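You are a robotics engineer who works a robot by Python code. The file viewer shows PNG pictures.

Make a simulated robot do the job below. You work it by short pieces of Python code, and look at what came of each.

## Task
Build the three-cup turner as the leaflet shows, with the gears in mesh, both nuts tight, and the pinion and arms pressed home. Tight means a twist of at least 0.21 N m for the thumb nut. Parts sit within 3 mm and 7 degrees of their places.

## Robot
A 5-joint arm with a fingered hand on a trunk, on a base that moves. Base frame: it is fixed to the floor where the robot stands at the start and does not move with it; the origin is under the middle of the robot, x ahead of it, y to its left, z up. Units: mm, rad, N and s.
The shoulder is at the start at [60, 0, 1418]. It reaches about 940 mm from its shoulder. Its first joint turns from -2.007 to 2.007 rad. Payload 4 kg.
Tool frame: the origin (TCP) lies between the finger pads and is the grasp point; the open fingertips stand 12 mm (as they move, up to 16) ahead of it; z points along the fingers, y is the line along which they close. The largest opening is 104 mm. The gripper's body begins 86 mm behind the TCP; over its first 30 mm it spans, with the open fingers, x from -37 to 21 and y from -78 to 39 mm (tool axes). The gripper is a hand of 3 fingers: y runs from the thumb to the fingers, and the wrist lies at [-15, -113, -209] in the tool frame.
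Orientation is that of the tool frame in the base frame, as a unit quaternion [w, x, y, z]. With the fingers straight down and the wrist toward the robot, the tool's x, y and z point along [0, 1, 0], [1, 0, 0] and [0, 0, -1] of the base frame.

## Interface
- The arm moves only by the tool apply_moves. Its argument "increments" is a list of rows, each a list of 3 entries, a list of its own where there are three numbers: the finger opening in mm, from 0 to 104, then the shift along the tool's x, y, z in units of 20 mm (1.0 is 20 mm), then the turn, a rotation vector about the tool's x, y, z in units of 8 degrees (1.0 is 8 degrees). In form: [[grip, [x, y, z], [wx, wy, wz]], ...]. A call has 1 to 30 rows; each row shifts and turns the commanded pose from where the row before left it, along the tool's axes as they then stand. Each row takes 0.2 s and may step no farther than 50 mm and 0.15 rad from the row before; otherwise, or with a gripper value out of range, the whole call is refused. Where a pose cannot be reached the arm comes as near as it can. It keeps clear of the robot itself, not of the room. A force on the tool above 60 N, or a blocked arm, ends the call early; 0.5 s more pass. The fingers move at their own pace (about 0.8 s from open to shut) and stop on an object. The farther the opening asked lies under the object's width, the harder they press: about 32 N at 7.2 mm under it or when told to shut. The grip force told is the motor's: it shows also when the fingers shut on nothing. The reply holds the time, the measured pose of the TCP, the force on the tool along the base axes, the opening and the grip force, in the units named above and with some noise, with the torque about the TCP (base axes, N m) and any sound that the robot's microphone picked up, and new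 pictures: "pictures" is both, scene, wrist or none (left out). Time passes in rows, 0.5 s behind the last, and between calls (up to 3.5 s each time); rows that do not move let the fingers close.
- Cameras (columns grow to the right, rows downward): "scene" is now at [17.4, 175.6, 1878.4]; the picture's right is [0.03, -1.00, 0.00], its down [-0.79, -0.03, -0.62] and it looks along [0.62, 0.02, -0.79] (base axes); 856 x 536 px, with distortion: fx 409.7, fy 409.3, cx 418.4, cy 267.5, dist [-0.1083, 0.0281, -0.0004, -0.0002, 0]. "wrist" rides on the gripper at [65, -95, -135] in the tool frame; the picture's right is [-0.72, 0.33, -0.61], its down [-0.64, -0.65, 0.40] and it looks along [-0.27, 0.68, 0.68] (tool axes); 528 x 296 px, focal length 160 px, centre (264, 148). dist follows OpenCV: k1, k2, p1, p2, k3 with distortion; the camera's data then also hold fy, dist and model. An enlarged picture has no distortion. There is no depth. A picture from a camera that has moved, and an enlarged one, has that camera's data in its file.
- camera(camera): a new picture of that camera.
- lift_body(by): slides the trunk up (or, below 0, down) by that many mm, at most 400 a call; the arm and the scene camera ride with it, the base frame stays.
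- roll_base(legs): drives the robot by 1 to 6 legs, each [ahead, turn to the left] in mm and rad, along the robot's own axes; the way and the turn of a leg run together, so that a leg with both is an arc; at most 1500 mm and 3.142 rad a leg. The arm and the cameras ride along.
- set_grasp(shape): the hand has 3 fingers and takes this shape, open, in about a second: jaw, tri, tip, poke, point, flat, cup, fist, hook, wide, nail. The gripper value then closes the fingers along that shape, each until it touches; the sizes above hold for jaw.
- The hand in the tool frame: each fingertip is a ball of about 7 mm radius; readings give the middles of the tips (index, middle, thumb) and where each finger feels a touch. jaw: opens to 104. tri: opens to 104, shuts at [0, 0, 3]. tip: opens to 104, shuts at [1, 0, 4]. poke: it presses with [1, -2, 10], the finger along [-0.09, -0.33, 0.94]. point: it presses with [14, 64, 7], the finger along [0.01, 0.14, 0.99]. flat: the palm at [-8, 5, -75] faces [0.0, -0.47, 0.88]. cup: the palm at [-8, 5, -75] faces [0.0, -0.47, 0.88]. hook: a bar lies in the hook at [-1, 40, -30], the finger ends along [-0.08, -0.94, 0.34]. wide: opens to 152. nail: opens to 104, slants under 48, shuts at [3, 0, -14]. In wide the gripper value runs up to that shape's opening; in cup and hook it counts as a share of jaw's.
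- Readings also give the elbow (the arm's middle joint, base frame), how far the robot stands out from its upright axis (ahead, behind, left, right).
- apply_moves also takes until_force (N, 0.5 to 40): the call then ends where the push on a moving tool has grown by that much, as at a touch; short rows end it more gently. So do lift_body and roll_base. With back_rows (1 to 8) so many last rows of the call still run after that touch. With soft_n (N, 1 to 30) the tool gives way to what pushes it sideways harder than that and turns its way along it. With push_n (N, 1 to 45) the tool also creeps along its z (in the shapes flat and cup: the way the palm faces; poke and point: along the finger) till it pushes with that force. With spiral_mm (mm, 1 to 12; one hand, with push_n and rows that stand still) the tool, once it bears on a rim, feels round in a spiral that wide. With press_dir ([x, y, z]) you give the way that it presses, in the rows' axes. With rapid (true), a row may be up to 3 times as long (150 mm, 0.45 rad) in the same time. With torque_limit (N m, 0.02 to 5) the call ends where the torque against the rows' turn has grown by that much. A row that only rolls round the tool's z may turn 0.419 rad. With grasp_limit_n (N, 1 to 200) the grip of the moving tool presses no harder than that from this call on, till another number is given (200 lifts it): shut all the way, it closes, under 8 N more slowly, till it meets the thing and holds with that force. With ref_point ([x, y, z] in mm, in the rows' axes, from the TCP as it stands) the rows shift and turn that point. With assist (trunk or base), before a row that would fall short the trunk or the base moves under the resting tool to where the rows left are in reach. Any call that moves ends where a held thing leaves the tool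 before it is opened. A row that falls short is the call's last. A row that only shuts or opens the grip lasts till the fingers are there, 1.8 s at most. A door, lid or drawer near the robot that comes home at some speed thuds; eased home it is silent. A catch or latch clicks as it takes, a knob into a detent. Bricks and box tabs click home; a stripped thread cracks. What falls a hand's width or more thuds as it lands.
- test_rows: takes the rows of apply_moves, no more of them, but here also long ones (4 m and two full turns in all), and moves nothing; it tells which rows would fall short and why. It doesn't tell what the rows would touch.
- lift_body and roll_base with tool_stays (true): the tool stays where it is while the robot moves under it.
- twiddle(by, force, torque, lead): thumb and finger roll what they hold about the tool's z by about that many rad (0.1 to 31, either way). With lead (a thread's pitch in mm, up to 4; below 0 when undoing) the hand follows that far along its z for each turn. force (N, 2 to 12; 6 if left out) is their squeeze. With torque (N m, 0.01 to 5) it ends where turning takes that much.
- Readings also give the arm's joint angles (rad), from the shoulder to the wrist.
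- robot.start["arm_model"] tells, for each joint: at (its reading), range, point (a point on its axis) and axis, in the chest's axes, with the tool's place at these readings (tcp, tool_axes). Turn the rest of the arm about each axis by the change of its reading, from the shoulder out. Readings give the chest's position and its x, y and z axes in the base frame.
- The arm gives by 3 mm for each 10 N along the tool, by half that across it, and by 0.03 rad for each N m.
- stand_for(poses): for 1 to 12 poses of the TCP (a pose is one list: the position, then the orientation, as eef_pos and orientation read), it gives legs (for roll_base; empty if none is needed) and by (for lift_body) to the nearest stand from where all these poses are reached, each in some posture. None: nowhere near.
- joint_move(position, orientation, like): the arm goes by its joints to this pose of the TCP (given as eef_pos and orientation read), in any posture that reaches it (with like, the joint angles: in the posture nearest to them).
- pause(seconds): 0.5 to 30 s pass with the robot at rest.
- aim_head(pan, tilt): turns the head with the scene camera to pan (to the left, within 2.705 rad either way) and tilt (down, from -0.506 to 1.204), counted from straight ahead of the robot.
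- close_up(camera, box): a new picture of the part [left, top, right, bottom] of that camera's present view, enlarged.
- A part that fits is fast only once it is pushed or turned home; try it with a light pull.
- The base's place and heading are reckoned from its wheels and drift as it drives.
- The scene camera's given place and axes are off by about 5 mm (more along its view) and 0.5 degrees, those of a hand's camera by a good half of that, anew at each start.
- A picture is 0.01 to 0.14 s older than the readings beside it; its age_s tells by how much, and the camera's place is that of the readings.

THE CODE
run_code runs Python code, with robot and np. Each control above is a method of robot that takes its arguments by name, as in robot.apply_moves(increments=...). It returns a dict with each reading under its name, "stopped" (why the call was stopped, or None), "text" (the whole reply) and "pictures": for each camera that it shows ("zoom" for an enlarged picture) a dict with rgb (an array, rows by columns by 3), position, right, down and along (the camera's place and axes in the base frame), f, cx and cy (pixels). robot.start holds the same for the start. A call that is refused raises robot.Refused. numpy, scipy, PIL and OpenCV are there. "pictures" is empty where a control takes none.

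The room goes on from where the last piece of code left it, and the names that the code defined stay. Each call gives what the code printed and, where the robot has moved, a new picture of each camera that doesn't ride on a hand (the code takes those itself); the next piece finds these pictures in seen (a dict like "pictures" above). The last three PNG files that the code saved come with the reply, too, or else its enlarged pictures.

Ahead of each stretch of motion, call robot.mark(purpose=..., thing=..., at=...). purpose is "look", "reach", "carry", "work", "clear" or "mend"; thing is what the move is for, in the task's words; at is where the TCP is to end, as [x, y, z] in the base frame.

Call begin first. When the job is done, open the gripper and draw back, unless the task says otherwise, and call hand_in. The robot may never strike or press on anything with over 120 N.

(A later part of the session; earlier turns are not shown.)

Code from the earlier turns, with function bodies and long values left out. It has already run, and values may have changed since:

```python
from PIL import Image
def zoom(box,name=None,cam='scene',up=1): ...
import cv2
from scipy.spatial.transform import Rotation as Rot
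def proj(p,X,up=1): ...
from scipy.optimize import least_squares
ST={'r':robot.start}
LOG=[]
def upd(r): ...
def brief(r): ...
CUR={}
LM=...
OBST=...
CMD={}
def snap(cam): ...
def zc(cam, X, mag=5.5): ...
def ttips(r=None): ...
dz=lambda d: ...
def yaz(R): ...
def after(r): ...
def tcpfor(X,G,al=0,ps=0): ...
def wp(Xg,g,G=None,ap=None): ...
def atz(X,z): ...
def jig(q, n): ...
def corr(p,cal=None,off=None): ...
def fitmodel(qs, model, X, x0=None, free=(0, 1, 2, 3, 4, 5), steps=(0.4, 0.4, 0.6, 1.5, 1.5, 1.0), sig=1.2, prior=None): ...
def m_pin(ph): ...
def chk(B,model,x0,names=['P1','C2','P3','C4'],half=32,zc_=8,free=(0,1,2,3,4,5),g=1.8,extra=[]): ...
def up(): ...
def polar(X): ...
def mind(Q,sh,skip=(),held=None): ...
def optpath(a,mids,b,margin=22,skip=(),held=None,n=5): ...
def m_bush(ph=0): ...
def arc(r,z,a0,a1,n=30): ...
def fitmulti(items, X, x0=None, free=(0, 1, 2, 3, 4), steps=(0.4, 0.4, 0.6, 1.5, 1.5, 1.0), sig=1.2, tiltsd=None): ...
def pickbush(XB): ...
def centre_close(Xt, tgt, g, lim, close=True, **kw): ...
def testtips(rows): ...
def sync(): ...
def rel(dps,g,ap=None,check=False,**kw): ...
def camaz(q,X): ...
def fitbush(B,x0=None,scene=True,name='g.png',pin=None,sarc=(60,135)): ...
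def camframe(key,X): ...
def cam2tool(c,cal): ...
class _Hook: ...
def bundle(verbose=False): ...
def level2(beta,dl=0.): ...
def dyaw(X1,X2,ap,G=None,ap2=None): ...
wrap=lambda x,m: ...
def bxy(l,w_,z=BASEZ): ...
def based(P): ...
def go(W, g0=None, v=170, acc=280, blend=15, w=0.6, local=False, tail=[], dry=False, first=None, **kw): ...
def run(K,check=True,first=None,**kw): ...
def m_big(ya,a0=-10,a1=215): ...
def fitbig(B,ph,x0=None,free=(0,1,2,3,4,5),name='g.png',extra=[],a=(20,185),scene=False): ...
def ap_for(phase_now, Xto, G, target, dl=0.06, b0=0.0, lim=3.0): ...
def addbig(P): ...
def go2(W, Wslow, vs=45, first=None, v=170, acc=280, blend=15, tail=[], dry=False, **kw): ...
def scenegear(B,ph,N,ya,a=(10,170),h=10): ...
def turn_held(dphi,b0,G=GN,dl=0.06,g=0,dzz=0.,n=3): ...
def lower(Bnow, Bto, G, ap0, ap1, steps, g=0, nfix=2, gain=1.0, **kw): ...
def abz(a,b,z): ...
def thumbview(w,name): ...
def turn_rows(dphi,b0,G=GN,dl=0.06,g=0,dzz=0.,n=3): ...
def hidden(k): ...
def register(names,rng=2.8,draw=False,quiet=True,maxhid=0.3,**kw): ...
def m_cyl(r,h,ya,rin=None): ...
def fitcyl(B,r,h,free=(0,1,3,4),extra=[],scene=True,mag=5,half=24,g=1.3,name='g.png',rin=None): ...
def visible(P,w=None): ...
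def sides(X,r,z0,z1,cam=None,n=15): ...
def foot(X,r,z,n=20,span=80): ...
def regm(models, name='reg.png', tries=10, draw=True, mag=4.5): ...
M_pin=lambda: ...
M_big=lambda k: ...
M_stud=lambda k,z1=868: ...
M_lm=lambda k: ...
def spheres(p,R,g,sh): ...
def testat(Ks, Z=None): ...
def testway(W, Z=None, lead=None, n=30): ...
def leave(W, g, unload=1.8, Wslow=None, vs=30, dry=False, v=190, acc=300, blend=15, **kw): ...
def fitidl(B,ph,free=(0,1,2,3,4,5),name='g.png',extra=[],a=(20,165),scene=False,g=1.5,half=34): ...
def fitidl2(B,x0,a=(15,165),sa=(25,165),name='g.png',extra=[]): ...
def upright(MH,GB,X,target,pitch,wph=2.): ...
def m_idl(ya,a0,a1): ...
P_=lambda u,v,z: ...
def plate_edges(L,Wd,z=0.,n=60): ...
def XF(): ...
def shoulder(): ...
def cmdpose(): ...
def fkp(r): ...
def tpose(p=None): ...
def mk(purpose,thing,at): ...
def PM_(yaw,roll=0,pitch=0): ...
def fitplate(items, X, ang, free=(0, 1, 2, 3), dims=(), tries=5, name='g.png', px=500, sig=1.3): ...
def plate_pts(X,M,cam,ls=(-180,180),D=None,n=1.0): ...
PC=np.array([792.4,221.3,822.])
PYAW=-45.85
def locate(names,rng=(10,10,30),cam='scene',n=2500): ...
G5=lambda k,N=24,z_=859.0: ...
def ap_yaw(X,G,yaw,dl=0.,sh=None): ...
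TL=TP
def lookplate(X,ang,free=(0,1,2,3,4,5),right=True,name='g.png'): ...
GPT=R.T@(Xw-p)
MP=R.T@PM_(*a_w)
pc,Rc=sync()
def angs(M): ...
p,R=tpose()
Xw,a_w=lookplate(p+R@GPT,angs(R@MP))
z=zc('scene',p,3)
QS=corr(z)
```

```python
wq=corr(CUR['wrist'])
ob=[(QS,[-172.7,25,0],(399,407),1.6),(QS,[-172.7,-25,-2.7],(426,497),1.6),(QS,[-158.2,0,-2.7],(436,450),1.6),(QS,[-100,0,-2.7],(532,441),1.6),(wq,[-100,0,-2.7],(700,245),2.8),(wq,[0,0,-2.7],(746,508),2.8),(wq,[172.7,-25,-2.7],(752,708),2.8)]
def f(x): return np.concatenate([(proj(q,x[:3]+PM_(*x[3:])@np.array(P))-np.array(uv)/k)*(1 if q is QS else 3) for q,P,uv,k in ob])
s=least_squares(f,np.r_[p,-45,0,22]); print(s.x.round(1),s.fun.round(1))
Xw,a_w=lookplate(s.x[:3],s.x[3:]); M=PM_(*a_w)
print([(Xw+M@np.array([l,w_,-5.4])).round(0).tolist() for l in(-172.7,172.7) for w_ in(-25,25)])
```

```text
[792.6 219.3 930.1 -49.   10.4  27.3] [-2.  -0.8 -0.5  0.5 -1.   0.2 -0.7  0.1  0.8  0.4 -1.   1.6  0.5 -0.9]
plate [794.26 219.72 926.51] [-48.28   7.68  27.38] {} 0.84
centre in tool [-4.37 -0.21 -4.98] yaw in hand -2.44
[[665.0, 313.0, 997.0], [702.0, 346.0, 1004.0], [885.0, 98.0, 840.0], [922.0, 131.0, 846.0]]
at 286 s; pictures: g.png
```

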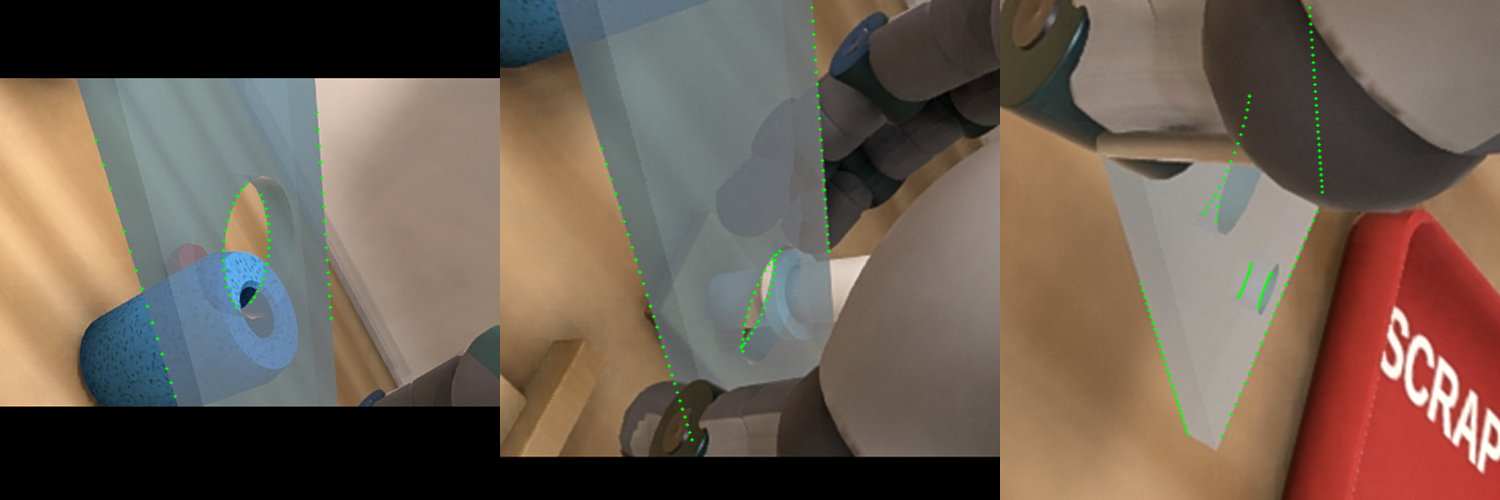

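```python
mk('mend','plate',PC)
r=rel([[0,0,-6],[0,0,-10],[0,0,-10],[0,0,-8]]+[[0,0,-5]]*12,0,grasp_limit_n=10,until_force=6)
snap('wrist'); Image.fromarray(cv2.resize(CUR['wrist']['rgb'],None,fx=2.8,fy=2.8,interpolation=cv2.INTER_CUBIC)).save('w.png')
```

```text
{'clock': 289.8, 'eef_pos': [788.4, 231.8, 825.4], 'contact_force': [-1.0, -0.2, -0.7], 'ft_torque': [-0.01, 0.04, 0.0], 'opening': 21.1, 'gripper_force': 9.5, 'fingertips': [[5.6, 13.0, 3.3], [-10.4, 15.2, 3.5], [0.1, -13.0, 1.0]], 'joint angles': [0.583, 1.368, 0.0, 1.923, 0.0, -0.85, -0.464], 'chest position': [347.7, -0.9, 1354.5], 'stopped': None}
  > touch: [[7.6, 24.3, -45.6], -, [0.1, -8.7, -5.2]]
  > joints allow a turn about the tool's z of: [0.0, 0.0]
   seen [791.46 221.14 826.1 ] fk [792.48 222.39 825.32] cmd [792.19 221.3  825.42] tilt [ 0.5  2.3 -1.5]
at 290 s; pictures: scene, w.png
```

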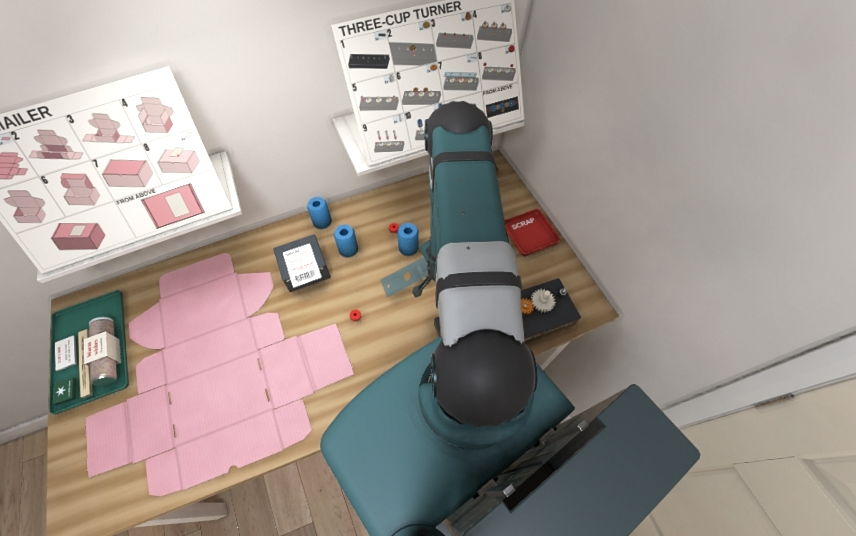

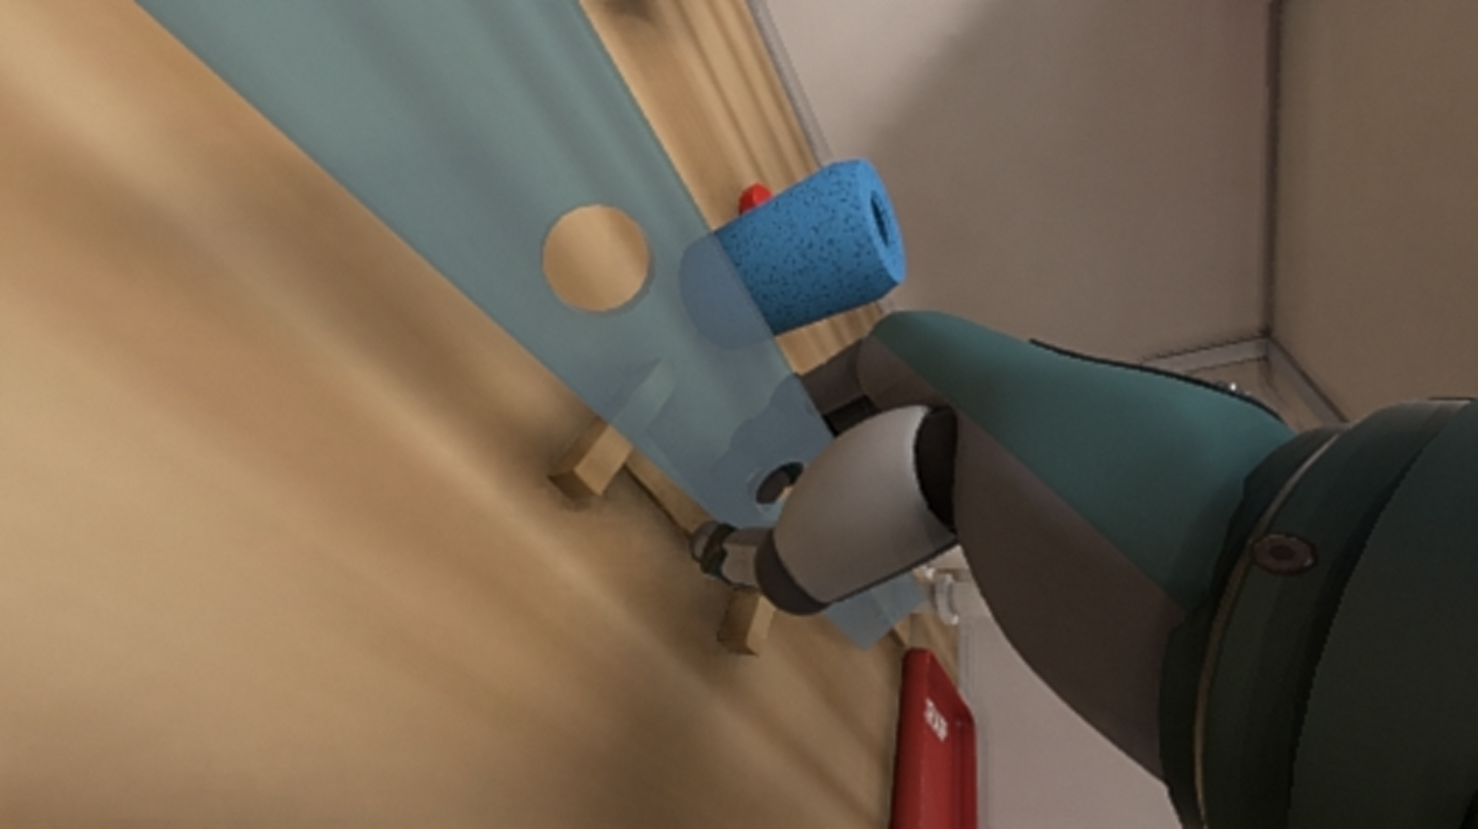

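```python
p,R=tpose(); snap('scene'); z=zc('scene',p,3); QS=corr(z); Image.fromarray(cv2.resize(z['rgb'],None,fx=1.6,fy=1.6,interpolation=cv2.INTER_CUBIC)).save('a.png')
z=zoom([250,150,390,260],cam='wrist'); Image.fromarray(cv2.resize(np.clip(z['rgb']*1.3,0,255).astype(np.uint8),None,fx=2.4,fy=2.4,interpolation=cv2.INTER_CUBIC)).save('b.png'); print(ST['r']['text'])
```

```text
clock: 289.8
eef_pos: [788.4, 231.8, 825.4]
orientation: [0.136, 0.376, 0.915, -0.056]
contact_force: [-1.0, -0.2, -0.7]
ft_torque: [-0.01, 0.04, 0.0]
opening: 21.1
gripper_force: 9.5
shape: jaw
fingertips: [[5.6, 13.0, 3.3], [-10.4, 15.2, 3.5], [0.1, -13.0, 1.0]]
touch: [[7.6, 24.3, -45.6], -, [0.1, -8.7, -5.2]]
joint angles: [0.583, 1.368, 0.0, 1.923, 0.0, -0.85, -0.464]
elbow: [689.0, 193.7, 1386.9]
joints allow a turn about the tool's z of: [0.0, 0.0]
trunk travel left (down, up): [-868.0, 122.0]
robot x, y, heading: [346.2, -0.9, 1.005]
stands out: [487.0, 286.0, 326.0, 326.0]
chest position: [347.7, -0.9, 1354.5]
chest axes: [[0.5341, 0.8454, -0.0001], [-0.8454, 0.5341, 0.0], [0.0001, 0.0, 1.0]]
head pan, tilt: [-0.62, 1.051]
at 290 s; pictures: a.png, b.png
```

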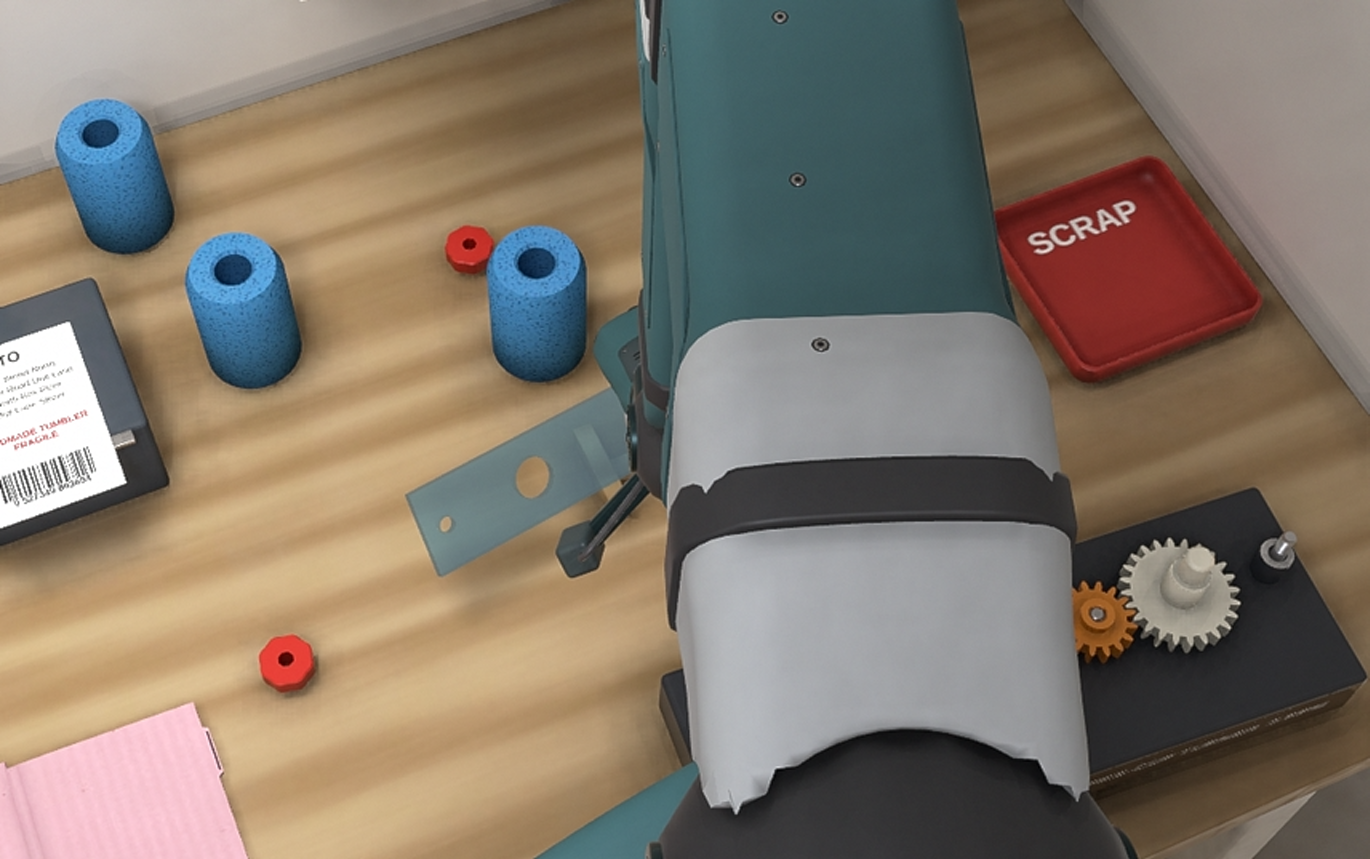

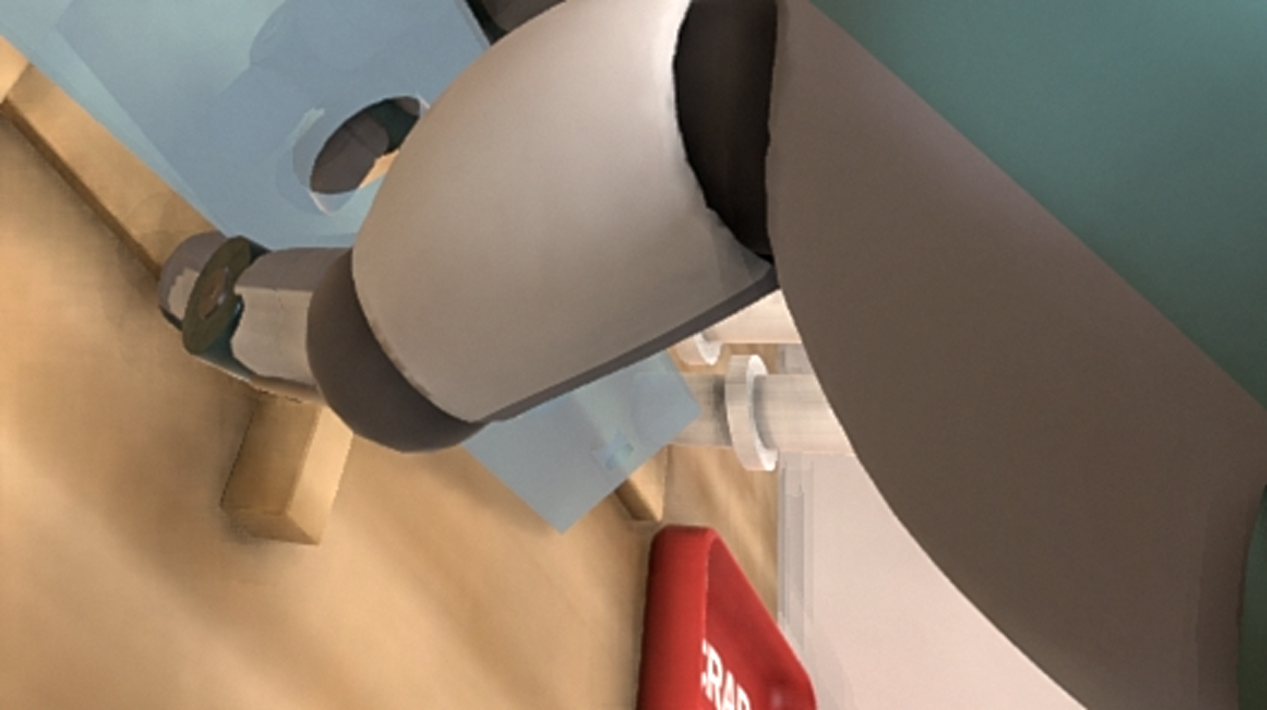

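```python
wq=corr(CUR['wrist'])
ob=[(QS,[-172.7,25,0],(406,496),1.6),(QS,[-172.7,-25,-2.7],(440,576),1.6),(QS,[-158.2,0,-2.7],(446,524),1.6),(QS,[-100,0,-2.7],(532,477),1.6),(wq,[-100,0,-2.7],(596,258),2.8),(wq,[0,0,-2.7],(779,483),2.8),(wq,[172.7,-25,0],(866,647),2.8),(wq,[172.7,25,0],(922,603),2.8)]
def f(x): return np.concatenate([(proj(q,x[:3]+PM_(*x[3:])@np.array(P))-np.array(uv)/k)*(1 if q is QS else 3) for q,P,uv,k in ob])
s=least_squares(f,np.r_[p+[5,5,20],-42,45,5]); print(s.x.round(1),s.fun.round(1))
Xw,a_w=lookplate(s.x[:3],s.x[3:]); M=PM_(*a_w); M0=PM_(PYAW)
for l in(-172.7,-48,0,48,172.7): print(l,[(M0.T@(Xw+M@np.array([l,w_,-5.4])-atz(PC,0))).round(0).tolist() for w_ in(-25,25)])
print([(M0.T@(t-atz(PC,0))).round(0).tolist() for t in ttips()],[(M0.T@(LM[k]-atz(PC,0))).round(0).tolist() for k in('arm1','arm2','arm3','foam3')])
```

```text
[796.1 226.3 847.5 -41.6  47.5  11. ] [ 1.9  0.6 -1.2  0.2 -0.6  0.3  0.1  0.1  0.6  0.3 -0.6 -0.7 -4.   3.6  3.9 -3.8]
plate [796.75 225.76 847.9 ] [-40.92  45.55  10.51] {} 0.9
centre in tool [ -6.64   6.98 -20.78] yaw in hand 5.0
-172.7 [[-167.0, -45.0, 848.0], [-170.0, -10.0, 884.0]]
-48 [[-46.0, -18.0, 832.0], [-49.0, 17.0, 868.0]]
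0 [[0.0, -8.0, 826.0], [-3.0, 27.0, 862.0]]
48 [[47.0, 3.0, 820.0], [44.0, 38.0, 856.0]]
172.7 [[167.0, 29.0, 804.0], [164.0, 64.0, 840.0]]
[[-5.0, 12.0, 821.0], [10.0, 14.0, 826.0], [-0.0, -14.0, 825.0]] [[94.0, 84.0, 940.0], [149.0, 84.0, 940.0], [204.0, 85.0, 940.0], [-48.0, 101.0, 889.0]]
at 290 s; pictures: g.png
```

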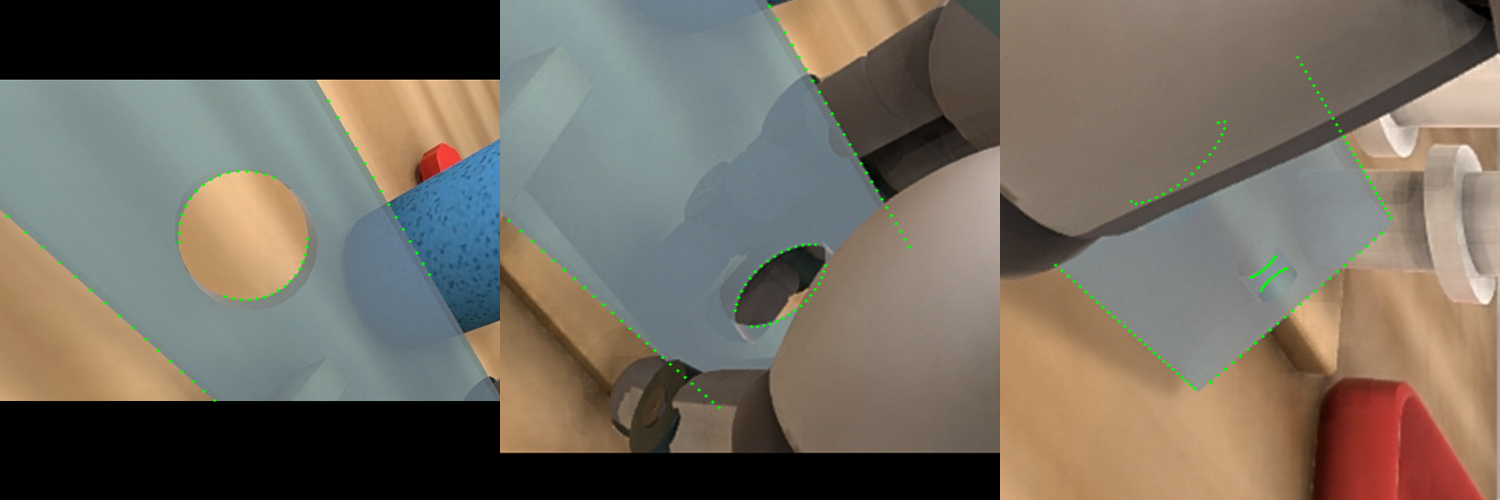

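```python
eWp=M0[:,1]
r=rel([-3*eWp+dz(1),-5*eWp,-4*eWp,-1.5*eWp-dz(1.5)],0,until_force=5)
r=rel([[0,0,0]]*10,[18,24,30,37,44,52,60,70,80,90])
snap('wrist'); Image.fromarray(cv2.resize(CUR['wrist']['rgb'],None,fx=2.8,fy=2.8,interpolation=cv2.INTER_CUBIC)).save('w.png')
p,R=tpose(); snap('scene'); z=zc('scene',p,3); QS=corr(z); Image.fromarray(cv2.resize(z['rgb'],None,fx=1.6,fy=1.6,interpolation=cv2.INTER_CUBIC)).save('a.png')
```

```text
{'clock': 291.1, 'eef_pos': [776.1, 221.0, 824.3], 'contact_force': [0.1, -0.4, -0.2], 'ft_torque': [-0.01, 0.0, -0.01], 'opening': 10.0, 'gripper_force': 9.8, 'fingertips': [[5.5, 8.0, 2.9], [-10.9, 11.1, 3.0], [1.6, -7.5, 0.7]], 'joint angles': [0.595, 1.374, 0.0, 1.957, 0.0, -0.887, -0.468], 'chest position': [347.7, -0.8, 1354.5], 'stopped': None}
  > touch: [[4.9, 3.0, 1.5], [-12.0, 4.8, 2.2], [1.0, -1.3, 3.5]]
  > joints allow a turn about the tool's z of: [0.0, 0.0]
   seen [781.27 211.15 824.74] fk [781.05 211.74 823.84] cmd [782.46 212.31 824.53] tilt [-1.9  2.8  0.7]
{'clock': 295.9, 'eef_pos': [776.2, 221.0, 824.2], 'contact_force': [1.0, 0.1, 0.6], 'ft_torque': [-0.02, 0.0, 0.03], 'opening': 87.8, 'gripper_force': 0.1, 'fingertips': [[6.3, 52.2, 3.7], [-11.0, 52.3, 4.3], [-0.8, -52.3, 2.8]], 'joint angles': [0.595, 1.374, 0.0, 1.955, 0.0, -0.887, -0.468], 'chest position': [347.6, -0.9, 1354.5], 'stopped': None}
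  > mean force: [0.15, 0.12, -0.25]
  > joints allow a turn about the tool's z of: [0.0, 0.0]
at 296 s; pictures: scene, w.png, a.png
```

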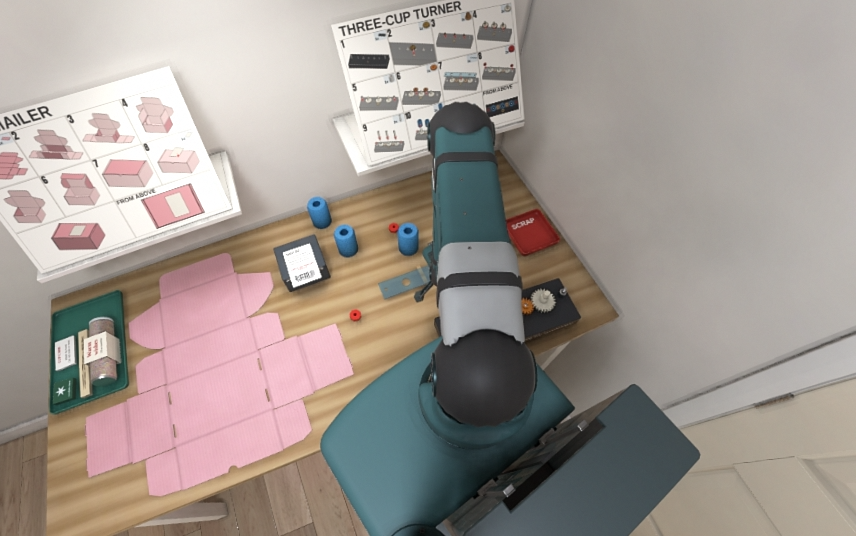

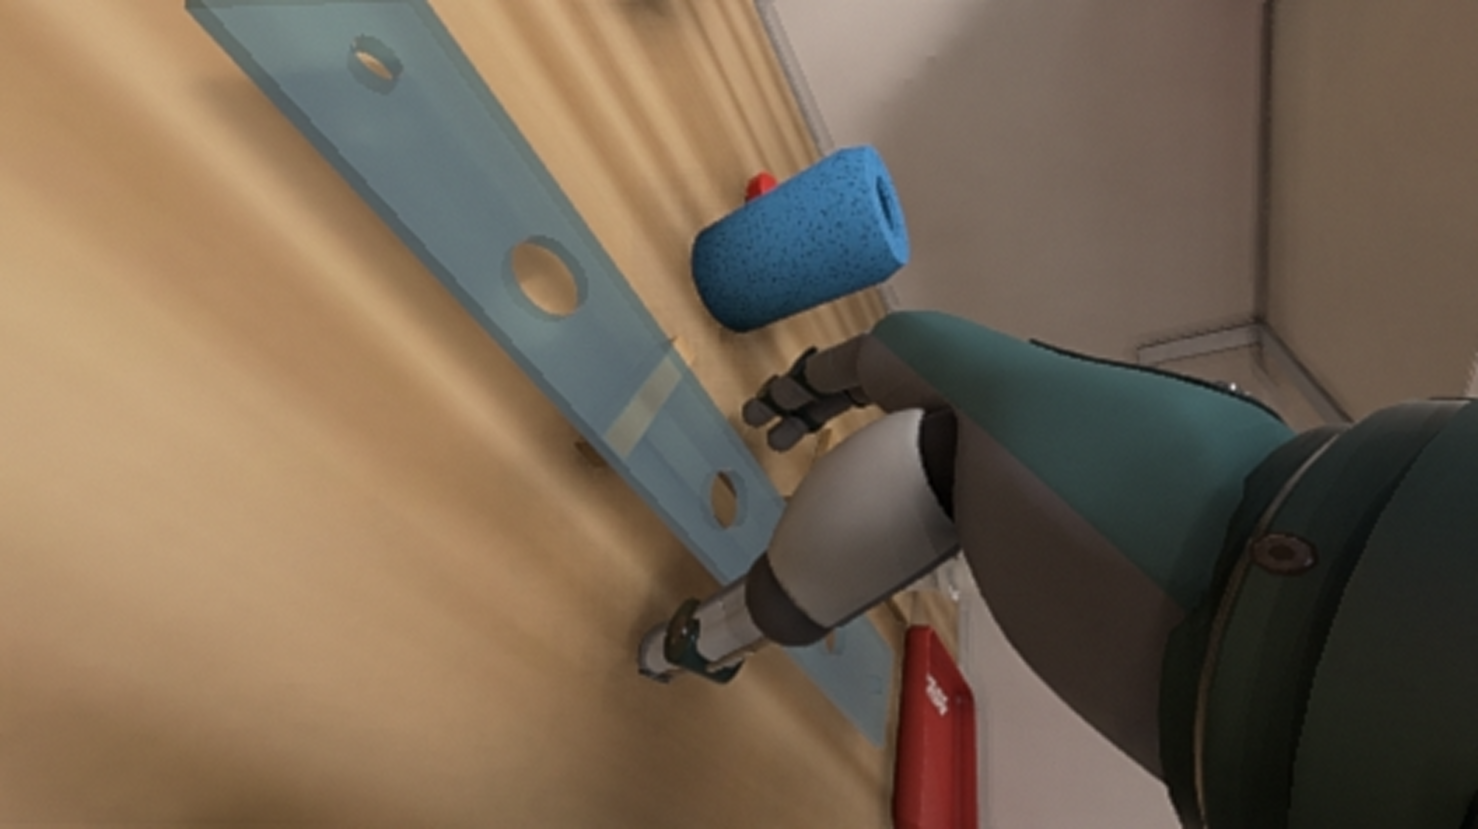

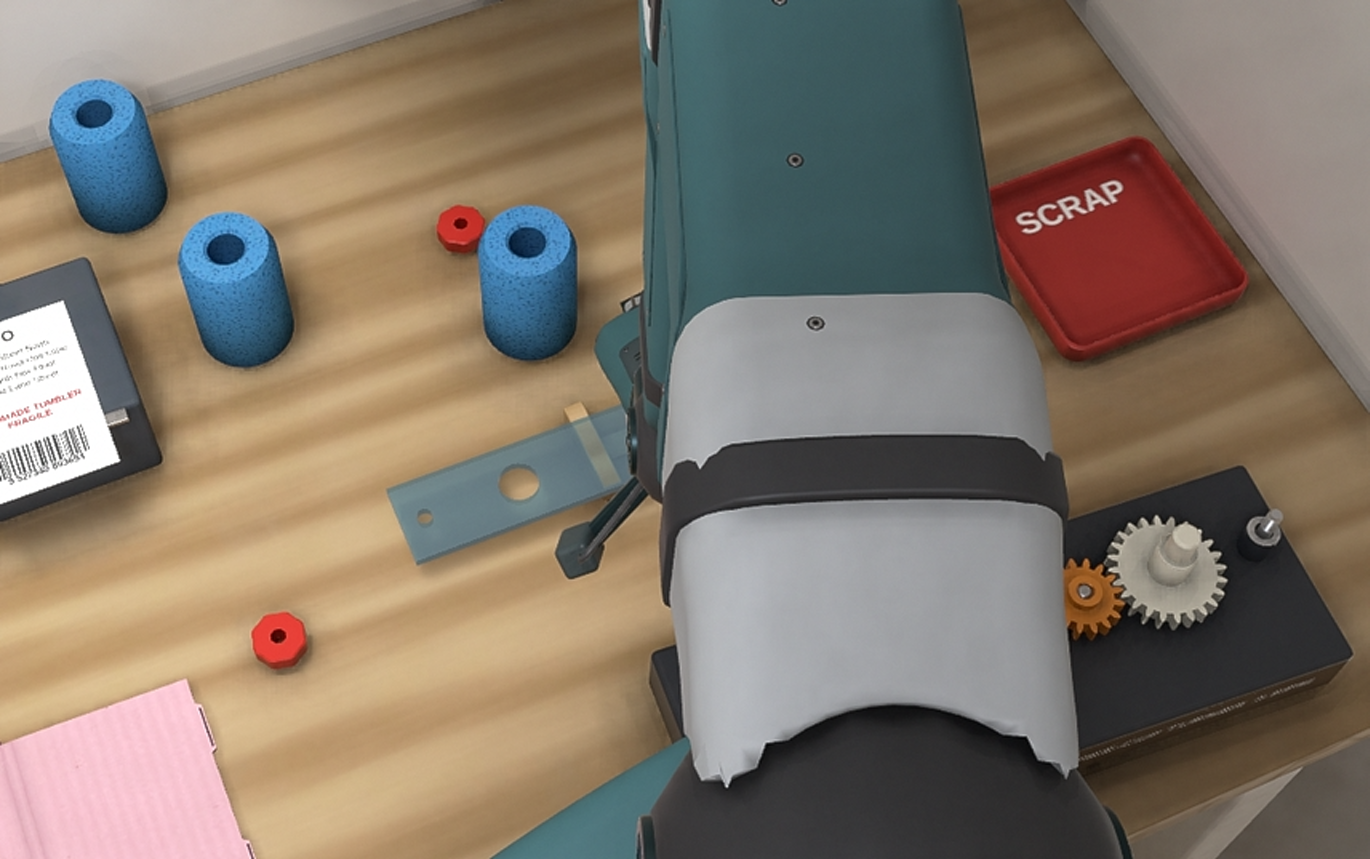

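```python
w=snap('wrist'); s=snap('scene')
Image.fromarray(w['rgb']).resize((1056,592)).save('w.png'); Image.fromarray(s['rgb']).save('s.png')
print(PC,PYAW,eWp,M0)
Xn,an=lookplate(PC-8*eWp,(PYAW,0,0))
print(ST['r']['text'])
```

```text
[792.4 221.3 822. ] -45.85 [0.718 0.697 0.   ] [[ 0.697  0.718  0.   ]
 [-0.718  0.697  0.   ]
 [ 0.     0.     1.   ]]
plate [784.8  214.31 822.58] [-46.35   0.14  -0.07] {} 1.0
centre in tool [0.48 4.57 2.12] yaw in hand 0.04
clock: 295.9
eef_pos: [776.2, 221.0, 824.2]
orientation: [0.135, 0.381, 0.913, -0.057]
contact_force: [1.0, 0.1, 0.6]
mean force: [0.15, 0.12, -0.25]
ft_torque: [-0.02, 0.0, 0.03]
opening: 87.8
gripper_force: 0.1
shape: jaw
fingertips: [[6.3, 52.2, 3.7], [-11.0, 52.3, 4.3], [-0.8, -52.3, 2.8]]
joint angles: [0.595, 1.374, 0.0, 1.955, 0.0, -0.887, -0.468]
elbow: [694.0, 184.8, 1386.5]
joints allow a turn about the tool's z of: [0.0, 0.0]
trunk travel left (down, up): [-868.0, 122.0]
robot x, y, heading: [346.2, -0.9, 1.005]
stands out: [492.0, 286.0, 326.0, 326.0]
chest position: [347.6, -0.9, 1354.5]
chest axes: [[0.5341, 0.8454, 0.0], [-0.8454, 0.5341, 0.0], [0.0, 0.0, 1.0]]
head pan, tilt: [-0.62, 1.051]
at 296 s; pictures: w.png, s.png, g.png
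```

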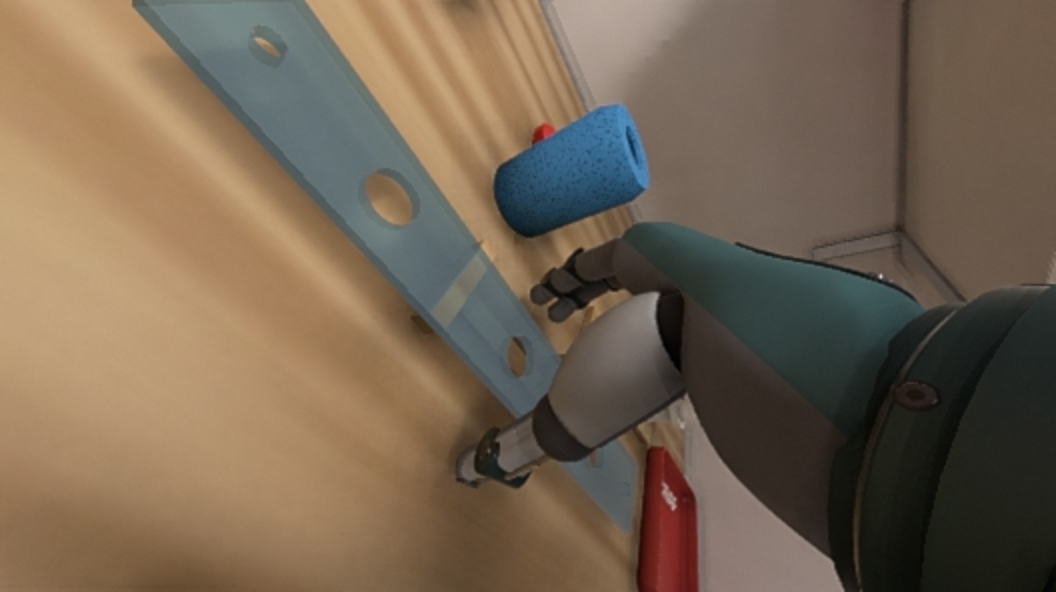

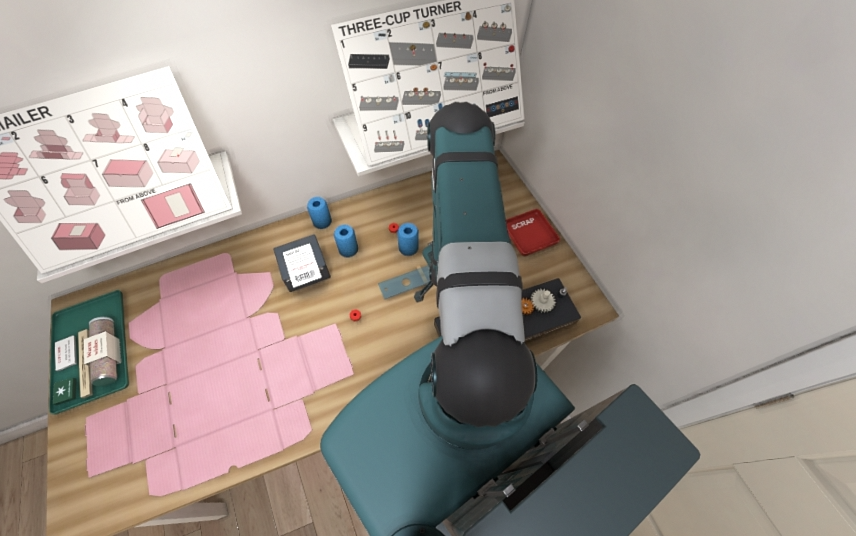

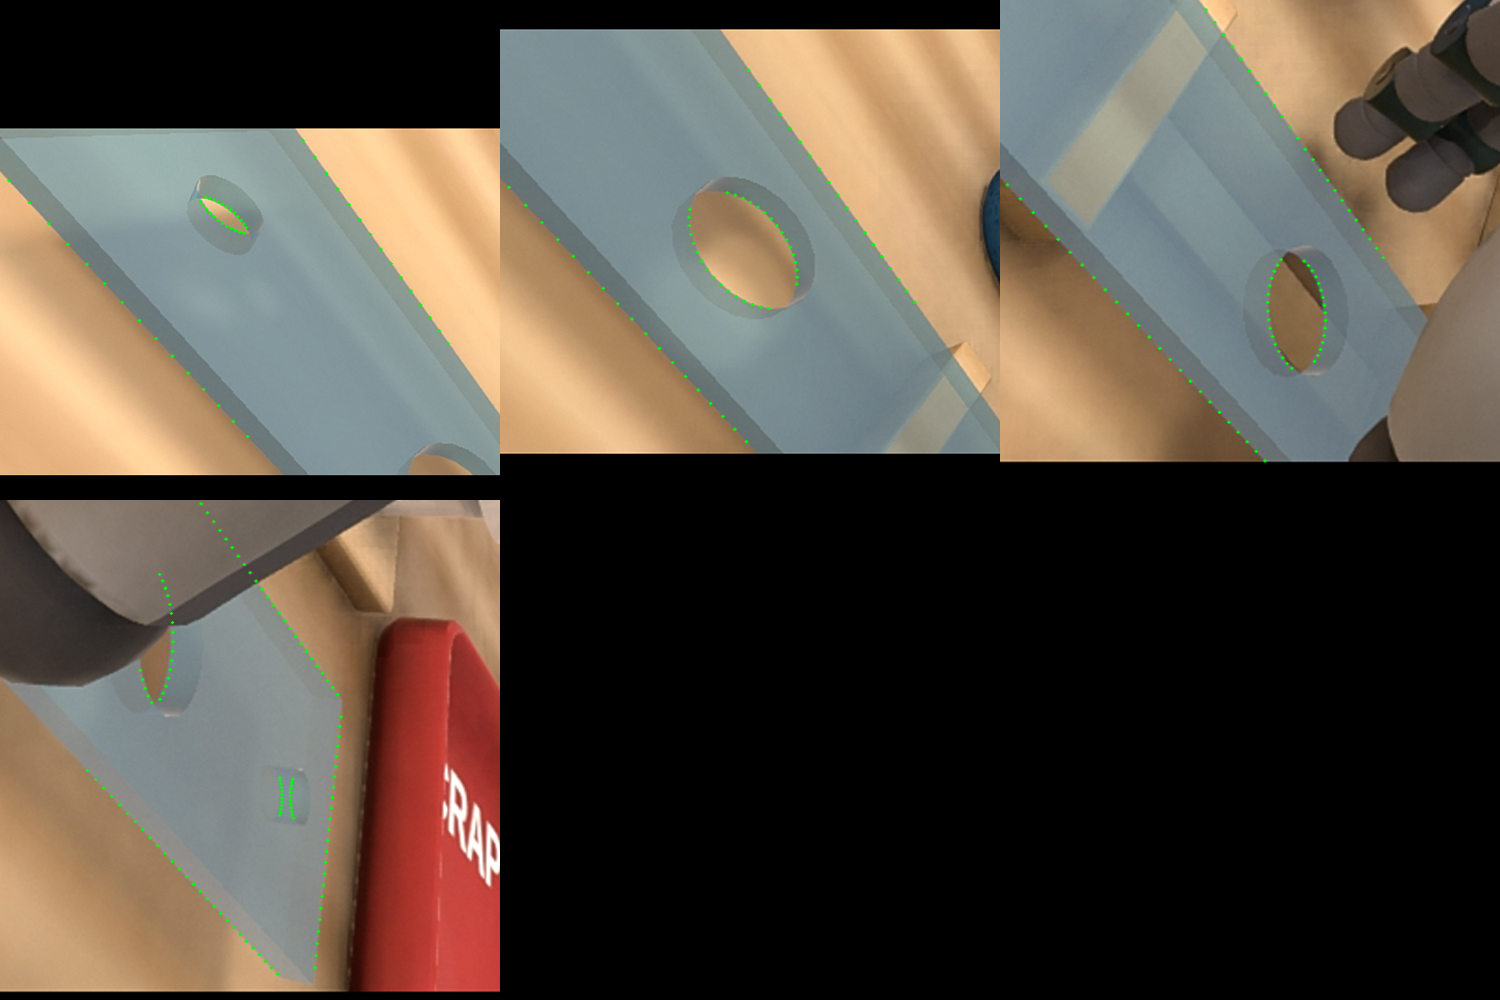

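```python
PC=Xn.copy(); PYAW=an[0]; M0=PM_(PYAW); eWp=M0[:,1]
for l_ in LOG:
    if l_.get('shape')=='tip': print(l_['clock'],l_['opening'],l_['gripper_force'],l_['fingertips'])
print()
for l_ in LOG[-14:]: print(l_['clock'],l_['shape'],l_['opening'],l_['gripper_force'],l_['fingertips'],l_['eef_pos'],{k:v for k,v in l_.items() if 'touch' in k})
print(ttips())
```

```text
4.1 98.0 0.0 [[0.2, 58.0, 1.7], [-8.8, -2.4, -41.8], [0.3, -59.1, 1.6]]
7.7 41.6 0.1 [[0.2, 25.0, 3.8], [-8.9, -4.2, -49.7], [0.3, -29.1, 2.7]]
10.7 47.2 0.1 [[0.1, 31.0, 3.4], [-9.6, -3.4, -46.9], [-0.2, -32.1, 3.2]]
13.7 47.2 0.0 [[0.1, 31.0, 3.4], [-9.6, -3.4, -46.9], [-0.2, -32.1, 3.2]]
15.3 46.2 0.1 [[0.1, 30.4, 4.1], [-9.6, -3.4, -46.9], [-0.1, -31.5, 3.0]]
16.2 46.2 0.0 [[0.1, 30.4, 4.1], [-9.6, -3.4, -46.9], [-0.1, -31.5, 3.0]]
18.4 46.6 0.1 [[0.1, 30.4, 4.1], [-9.6, -3.4, -46.9], [-0.1, -31.5, 3.0]]
19.5 26.2 15.0 [[1.0, 16.0, 3.1], [-8.9, -4.3, -54.5], [0.4, -16.0, 1.7]]
20.5 25.3 14.8 [[1.0, 16.0, 3.1], [-9.1, -3.6, -59.3], [1.4, -15.6, 2.3]]
22.2 19.9 7.1 [[0.7, 13.7, 2.7], [-9.3, -3.1, -58.1], [-0.3, -13.5, 2.3]]
23.1 13.8 6.6 [[0.1, 13.4, 4.1], [-8.7, -2.1, -59.2], [-0.4, -12.5, 2.5]]
25.1 13.8 7.0 [[0.1, 13.4, 4.1], [-8.7, -2.1, -59.2], [-0.4, -12.5, 2.5]]
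26.8 0.0 2.8 [[1.3, 7.8, 4.7], [-9.1, -3.9, -47.7], [-0.2, -8.3, 3.1]]
193.8 95.3 0.1 [[0.3, 53.8, 4.4], [-9.5, -4.2, -47.5], [1.0, -57.7, 1.9]]
197.0 95.7 0.0 [[0.6, 56.9, 2.8], [-9.5, -4.2, -47.5], [-0.2, -59.8, 1.7]]
208.7 30.1 0.1 [[0.5, 20.6, 4.5], [-9.5, -4.2, -47.5], [0.1, -20.9, 3.1]]
210.8 30.1 0.1 [[0.5, 20.6, 4.5], [-9.5, -4.2, -47.5], [0.1, -20.9, 3.1]]
212.3 19.9 10.6 [[1.3, 13.8, 3.0], [-8.9, -4.0, -55.9], [-0.4, -13.5, 1.7]]
218.0 18.3 9.8 [[1.3, 13.8, 3.0], [-9.4, -3.2, -58.6], [-0.4, -13.5, 1.7]]
222.0 18.0 10.0 [[1.3, 13.8, 3.0], [-9.4, -3.2, -58.6], [-0.4, -13.5, 1.7]]
223.3 24.2 0.0 [[0.3, 21.0, 4.0], [-8.3, -4.5, -48.8], [-0.9, -21.0, 2.8]]
224.8 23.8 0.0 [[0.3, 21.0, 4.0], [-8.5, -2.6, -47.8], [-0.9, -21.0, 2.8]]

261.8 nail 11.1 6.2 [[3.4, 11.7, -13.6], [-7.6, -2.7, -59.2], [3.8, -14.9, -15.2]] [741.3, -33.8, 878.1] {'touch': [[1.1, 6.8, -8.7], None, [1.6, -9.8, -7.4]]}
263.4 nail 11.2 5.5 [[3.4, 11.7, -13.6], [-7.6, -2.7, -59.2], [3.8, -14.9, -15.2]] [741.3, -31.3, 871.7] {'touch': [[0.8, 6.7, -8.0], None, [1.0, -9.8, -6.7]]}
266.4 nail 11.1 6.0 [[3.4, 11.7, -13.6], [-7.6, -2.7, -59.2], [2.9, -15.3, -14.6]] [742.8, -32.9, 854.0] {'touch': [[1.5, 7.1, -8.9], [-17.2, 31.2, -32.7], [1.0, -10.0, -8.2]]}
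270.3 nail 48.8 0.0 [[1.0, 31.9, -14.4], [-8.0, -3.8, -47.5], [1.0, -31.7, -14.0]] [783.1, 204.9, 900.6] {}
271.2 jaw 94.2 0.0 [[6.0, 58.9, 2.7], [-10.7, 53.0, 4.4], [0.5, -59.2, 2.0]] [783.1, 205.1, 900.5] {}
273.9 jaw 101.5 0.0 [[6.0, 58.9, 2.7], [-11.0, 59.3, 3.7], [0.8, -60.2, 2.3]] [782.3, 206.9, 901.9] {}
275.5 jaw 101.5 0.0 [[6.0, 58.9, 2.7], [-11.0, 59.3, 3.7], [0.8, -60.2, 2.3]] [782.3, 206.8, 901.8] {}
278.0 jaw 101.5 0.0 [[6.0, 58.9, 2.7], [-11.0, 59.3, 3.7], [0.8, -60.2, 2.3]] [491.9, 459.1, 901.9] {}
281.8 jaw 67.0 0.1 [[6.2, 40.2, 4.1], [-10.9, 40.3, 4.4], [-0.8, -40.0, 2.8]] [788.0, 231.3, 819.1] {}
283.3 jaw 45.8 20.0 [[6.2, 27.3, 4.8], [-11.0, 30.0, 4.3], [0.5, -33.2, 2.2]] [787.9, 231.3, 819.1] {'touch': [[4.9, 23.6, 0.5], [-11.4, 23.8, 3.7], [-0.7, -25.9, 3.0]]}
285.6 jaw 40.1 20.2 [[5.9, 21.0, 3.4], [-11.2, 31.1, 4.4], [1.1, -27.3, 3.4]] [786.7, 229.8, 919.2] {'touch': [[4.6, 26.2, -9.5], [-10.4, 26.4, 4.6], [1.2, -22.8, 2.1]]}
289.8 jaw 21.1 9.5 [[5.6, 13.0, 3.3], [-10.4, 15.2, 3.5], [0.1, -13.0, 1.0]] [788.4, 231.8, 825.4] {'touch': [[7.6, 24.3, -45.6], None, [0.1, -8.7, -5.2]]}
291.1 jaw 10.0 9.8 [[5.5, 8.0, 2.9], [-10.9, 11.1, 3.0], [1.6, -7.5, 0.7]] [776.1, 221.0, 824.3] {'touch': [[4.9, 3.0, 1.5], [-12.0, 4.8, 2.2], [1.0, -1.3, 3.5]]}
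295.9 jaw 87.8 0.1 [[6.3, 52.2, 3.7], [-11.0, 52.3, 4.3], [-0.8, -52.3, 2.8]] [776.2, 221.0, 824.2] {}
[[815.749 250.853 819.231]
 [827.373 238.819 823.675]
 [744.609 174.041 822.481]]
at 296 s; pictures: none, as the robot has not moved
```

```python
GPL=np.array([0.3,0,3.0]); XM=PC-[0,0,2.7]
TP=ap_yaw(XM,GPL,PYAW+90,dl=0.012); print(np.degrees(TP)); TL=TP
mk('mend','plate',tcpfor(XM,GPL,*TP))
r=go([wp(XM+dz(26),90,G=GPL,ap=TP)],v=90,acc=250)
r=upd(robot.set_grasp(shape='tip')); CMD['g']=104; after(r); brief(r)
Xn,an=lookplate(PC,(PYAW,0,0)); print(ttips())
```

```text
[  3.87  -26.644]
4 ({'foam3': (21.3, 3, 4), 'table': (41.7, 0, 15)}, 434, 448)
{'clock': 297.0, 'eef_pos': [780.9, 224.2, 849.3], 'contact_force': [-0.2, 0.0, -0.2], 'ft_torque': [0.01, 0.03, 0.03], 'opening': 87.8, 'gripper_force': 0.0, 'fingertips': [[6.7, 52.5, 4.1], [-11.0, 52.3, 4.3], [-0.8, -52.3, 2.8]], 'joint angles': [0.593, 1.302, 0.0, 2.012, 0.0, -0.881, -0.466], 'chest position': [347.6, -1.0, 1354.5], 'stopped': None}
  > joints allow a turn about the tool's z of: [0.0, 0.0]
   seen [784.51 214.66 849.66] fk [785.51 214.49 849.16] cmd [784.36 214.71 848.84] tilt [-2.1  3.7 -0.7]
{'clock': 297.9, 'eef_pos': [781.0, 224.2, 849.1], 'contact_force': [0.0, -0.1, -1.0], 'ft_torque': [0.01, -0.01, -0.01], 'opening': 104.3, 'gripper_force': 0.0, 'fingertips': [[1.3, 58.3, 2.1], [-9.0, -3.7, -44.5], [0.3, -59.8, 1.3]], 'joint angles': [0.593, 1.306, 0.0, 2.012, 0.0, -0.894, -0.466], 'chest position': [347.6, -0.9, 1354.5], 'stopped': None}
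plate [783.87 214.01 823.17] [-46.44   0.35  -0.16] {} 0.99
centre in tool [ 8.51 -0.09 25.86] yaw in hand -0.01
[[825.793 254.129 848.836]
 [777.619 213.835 895.498]
 [740.724 172.201 848.203]]
at 298 s; pictures: scene, g.png
```

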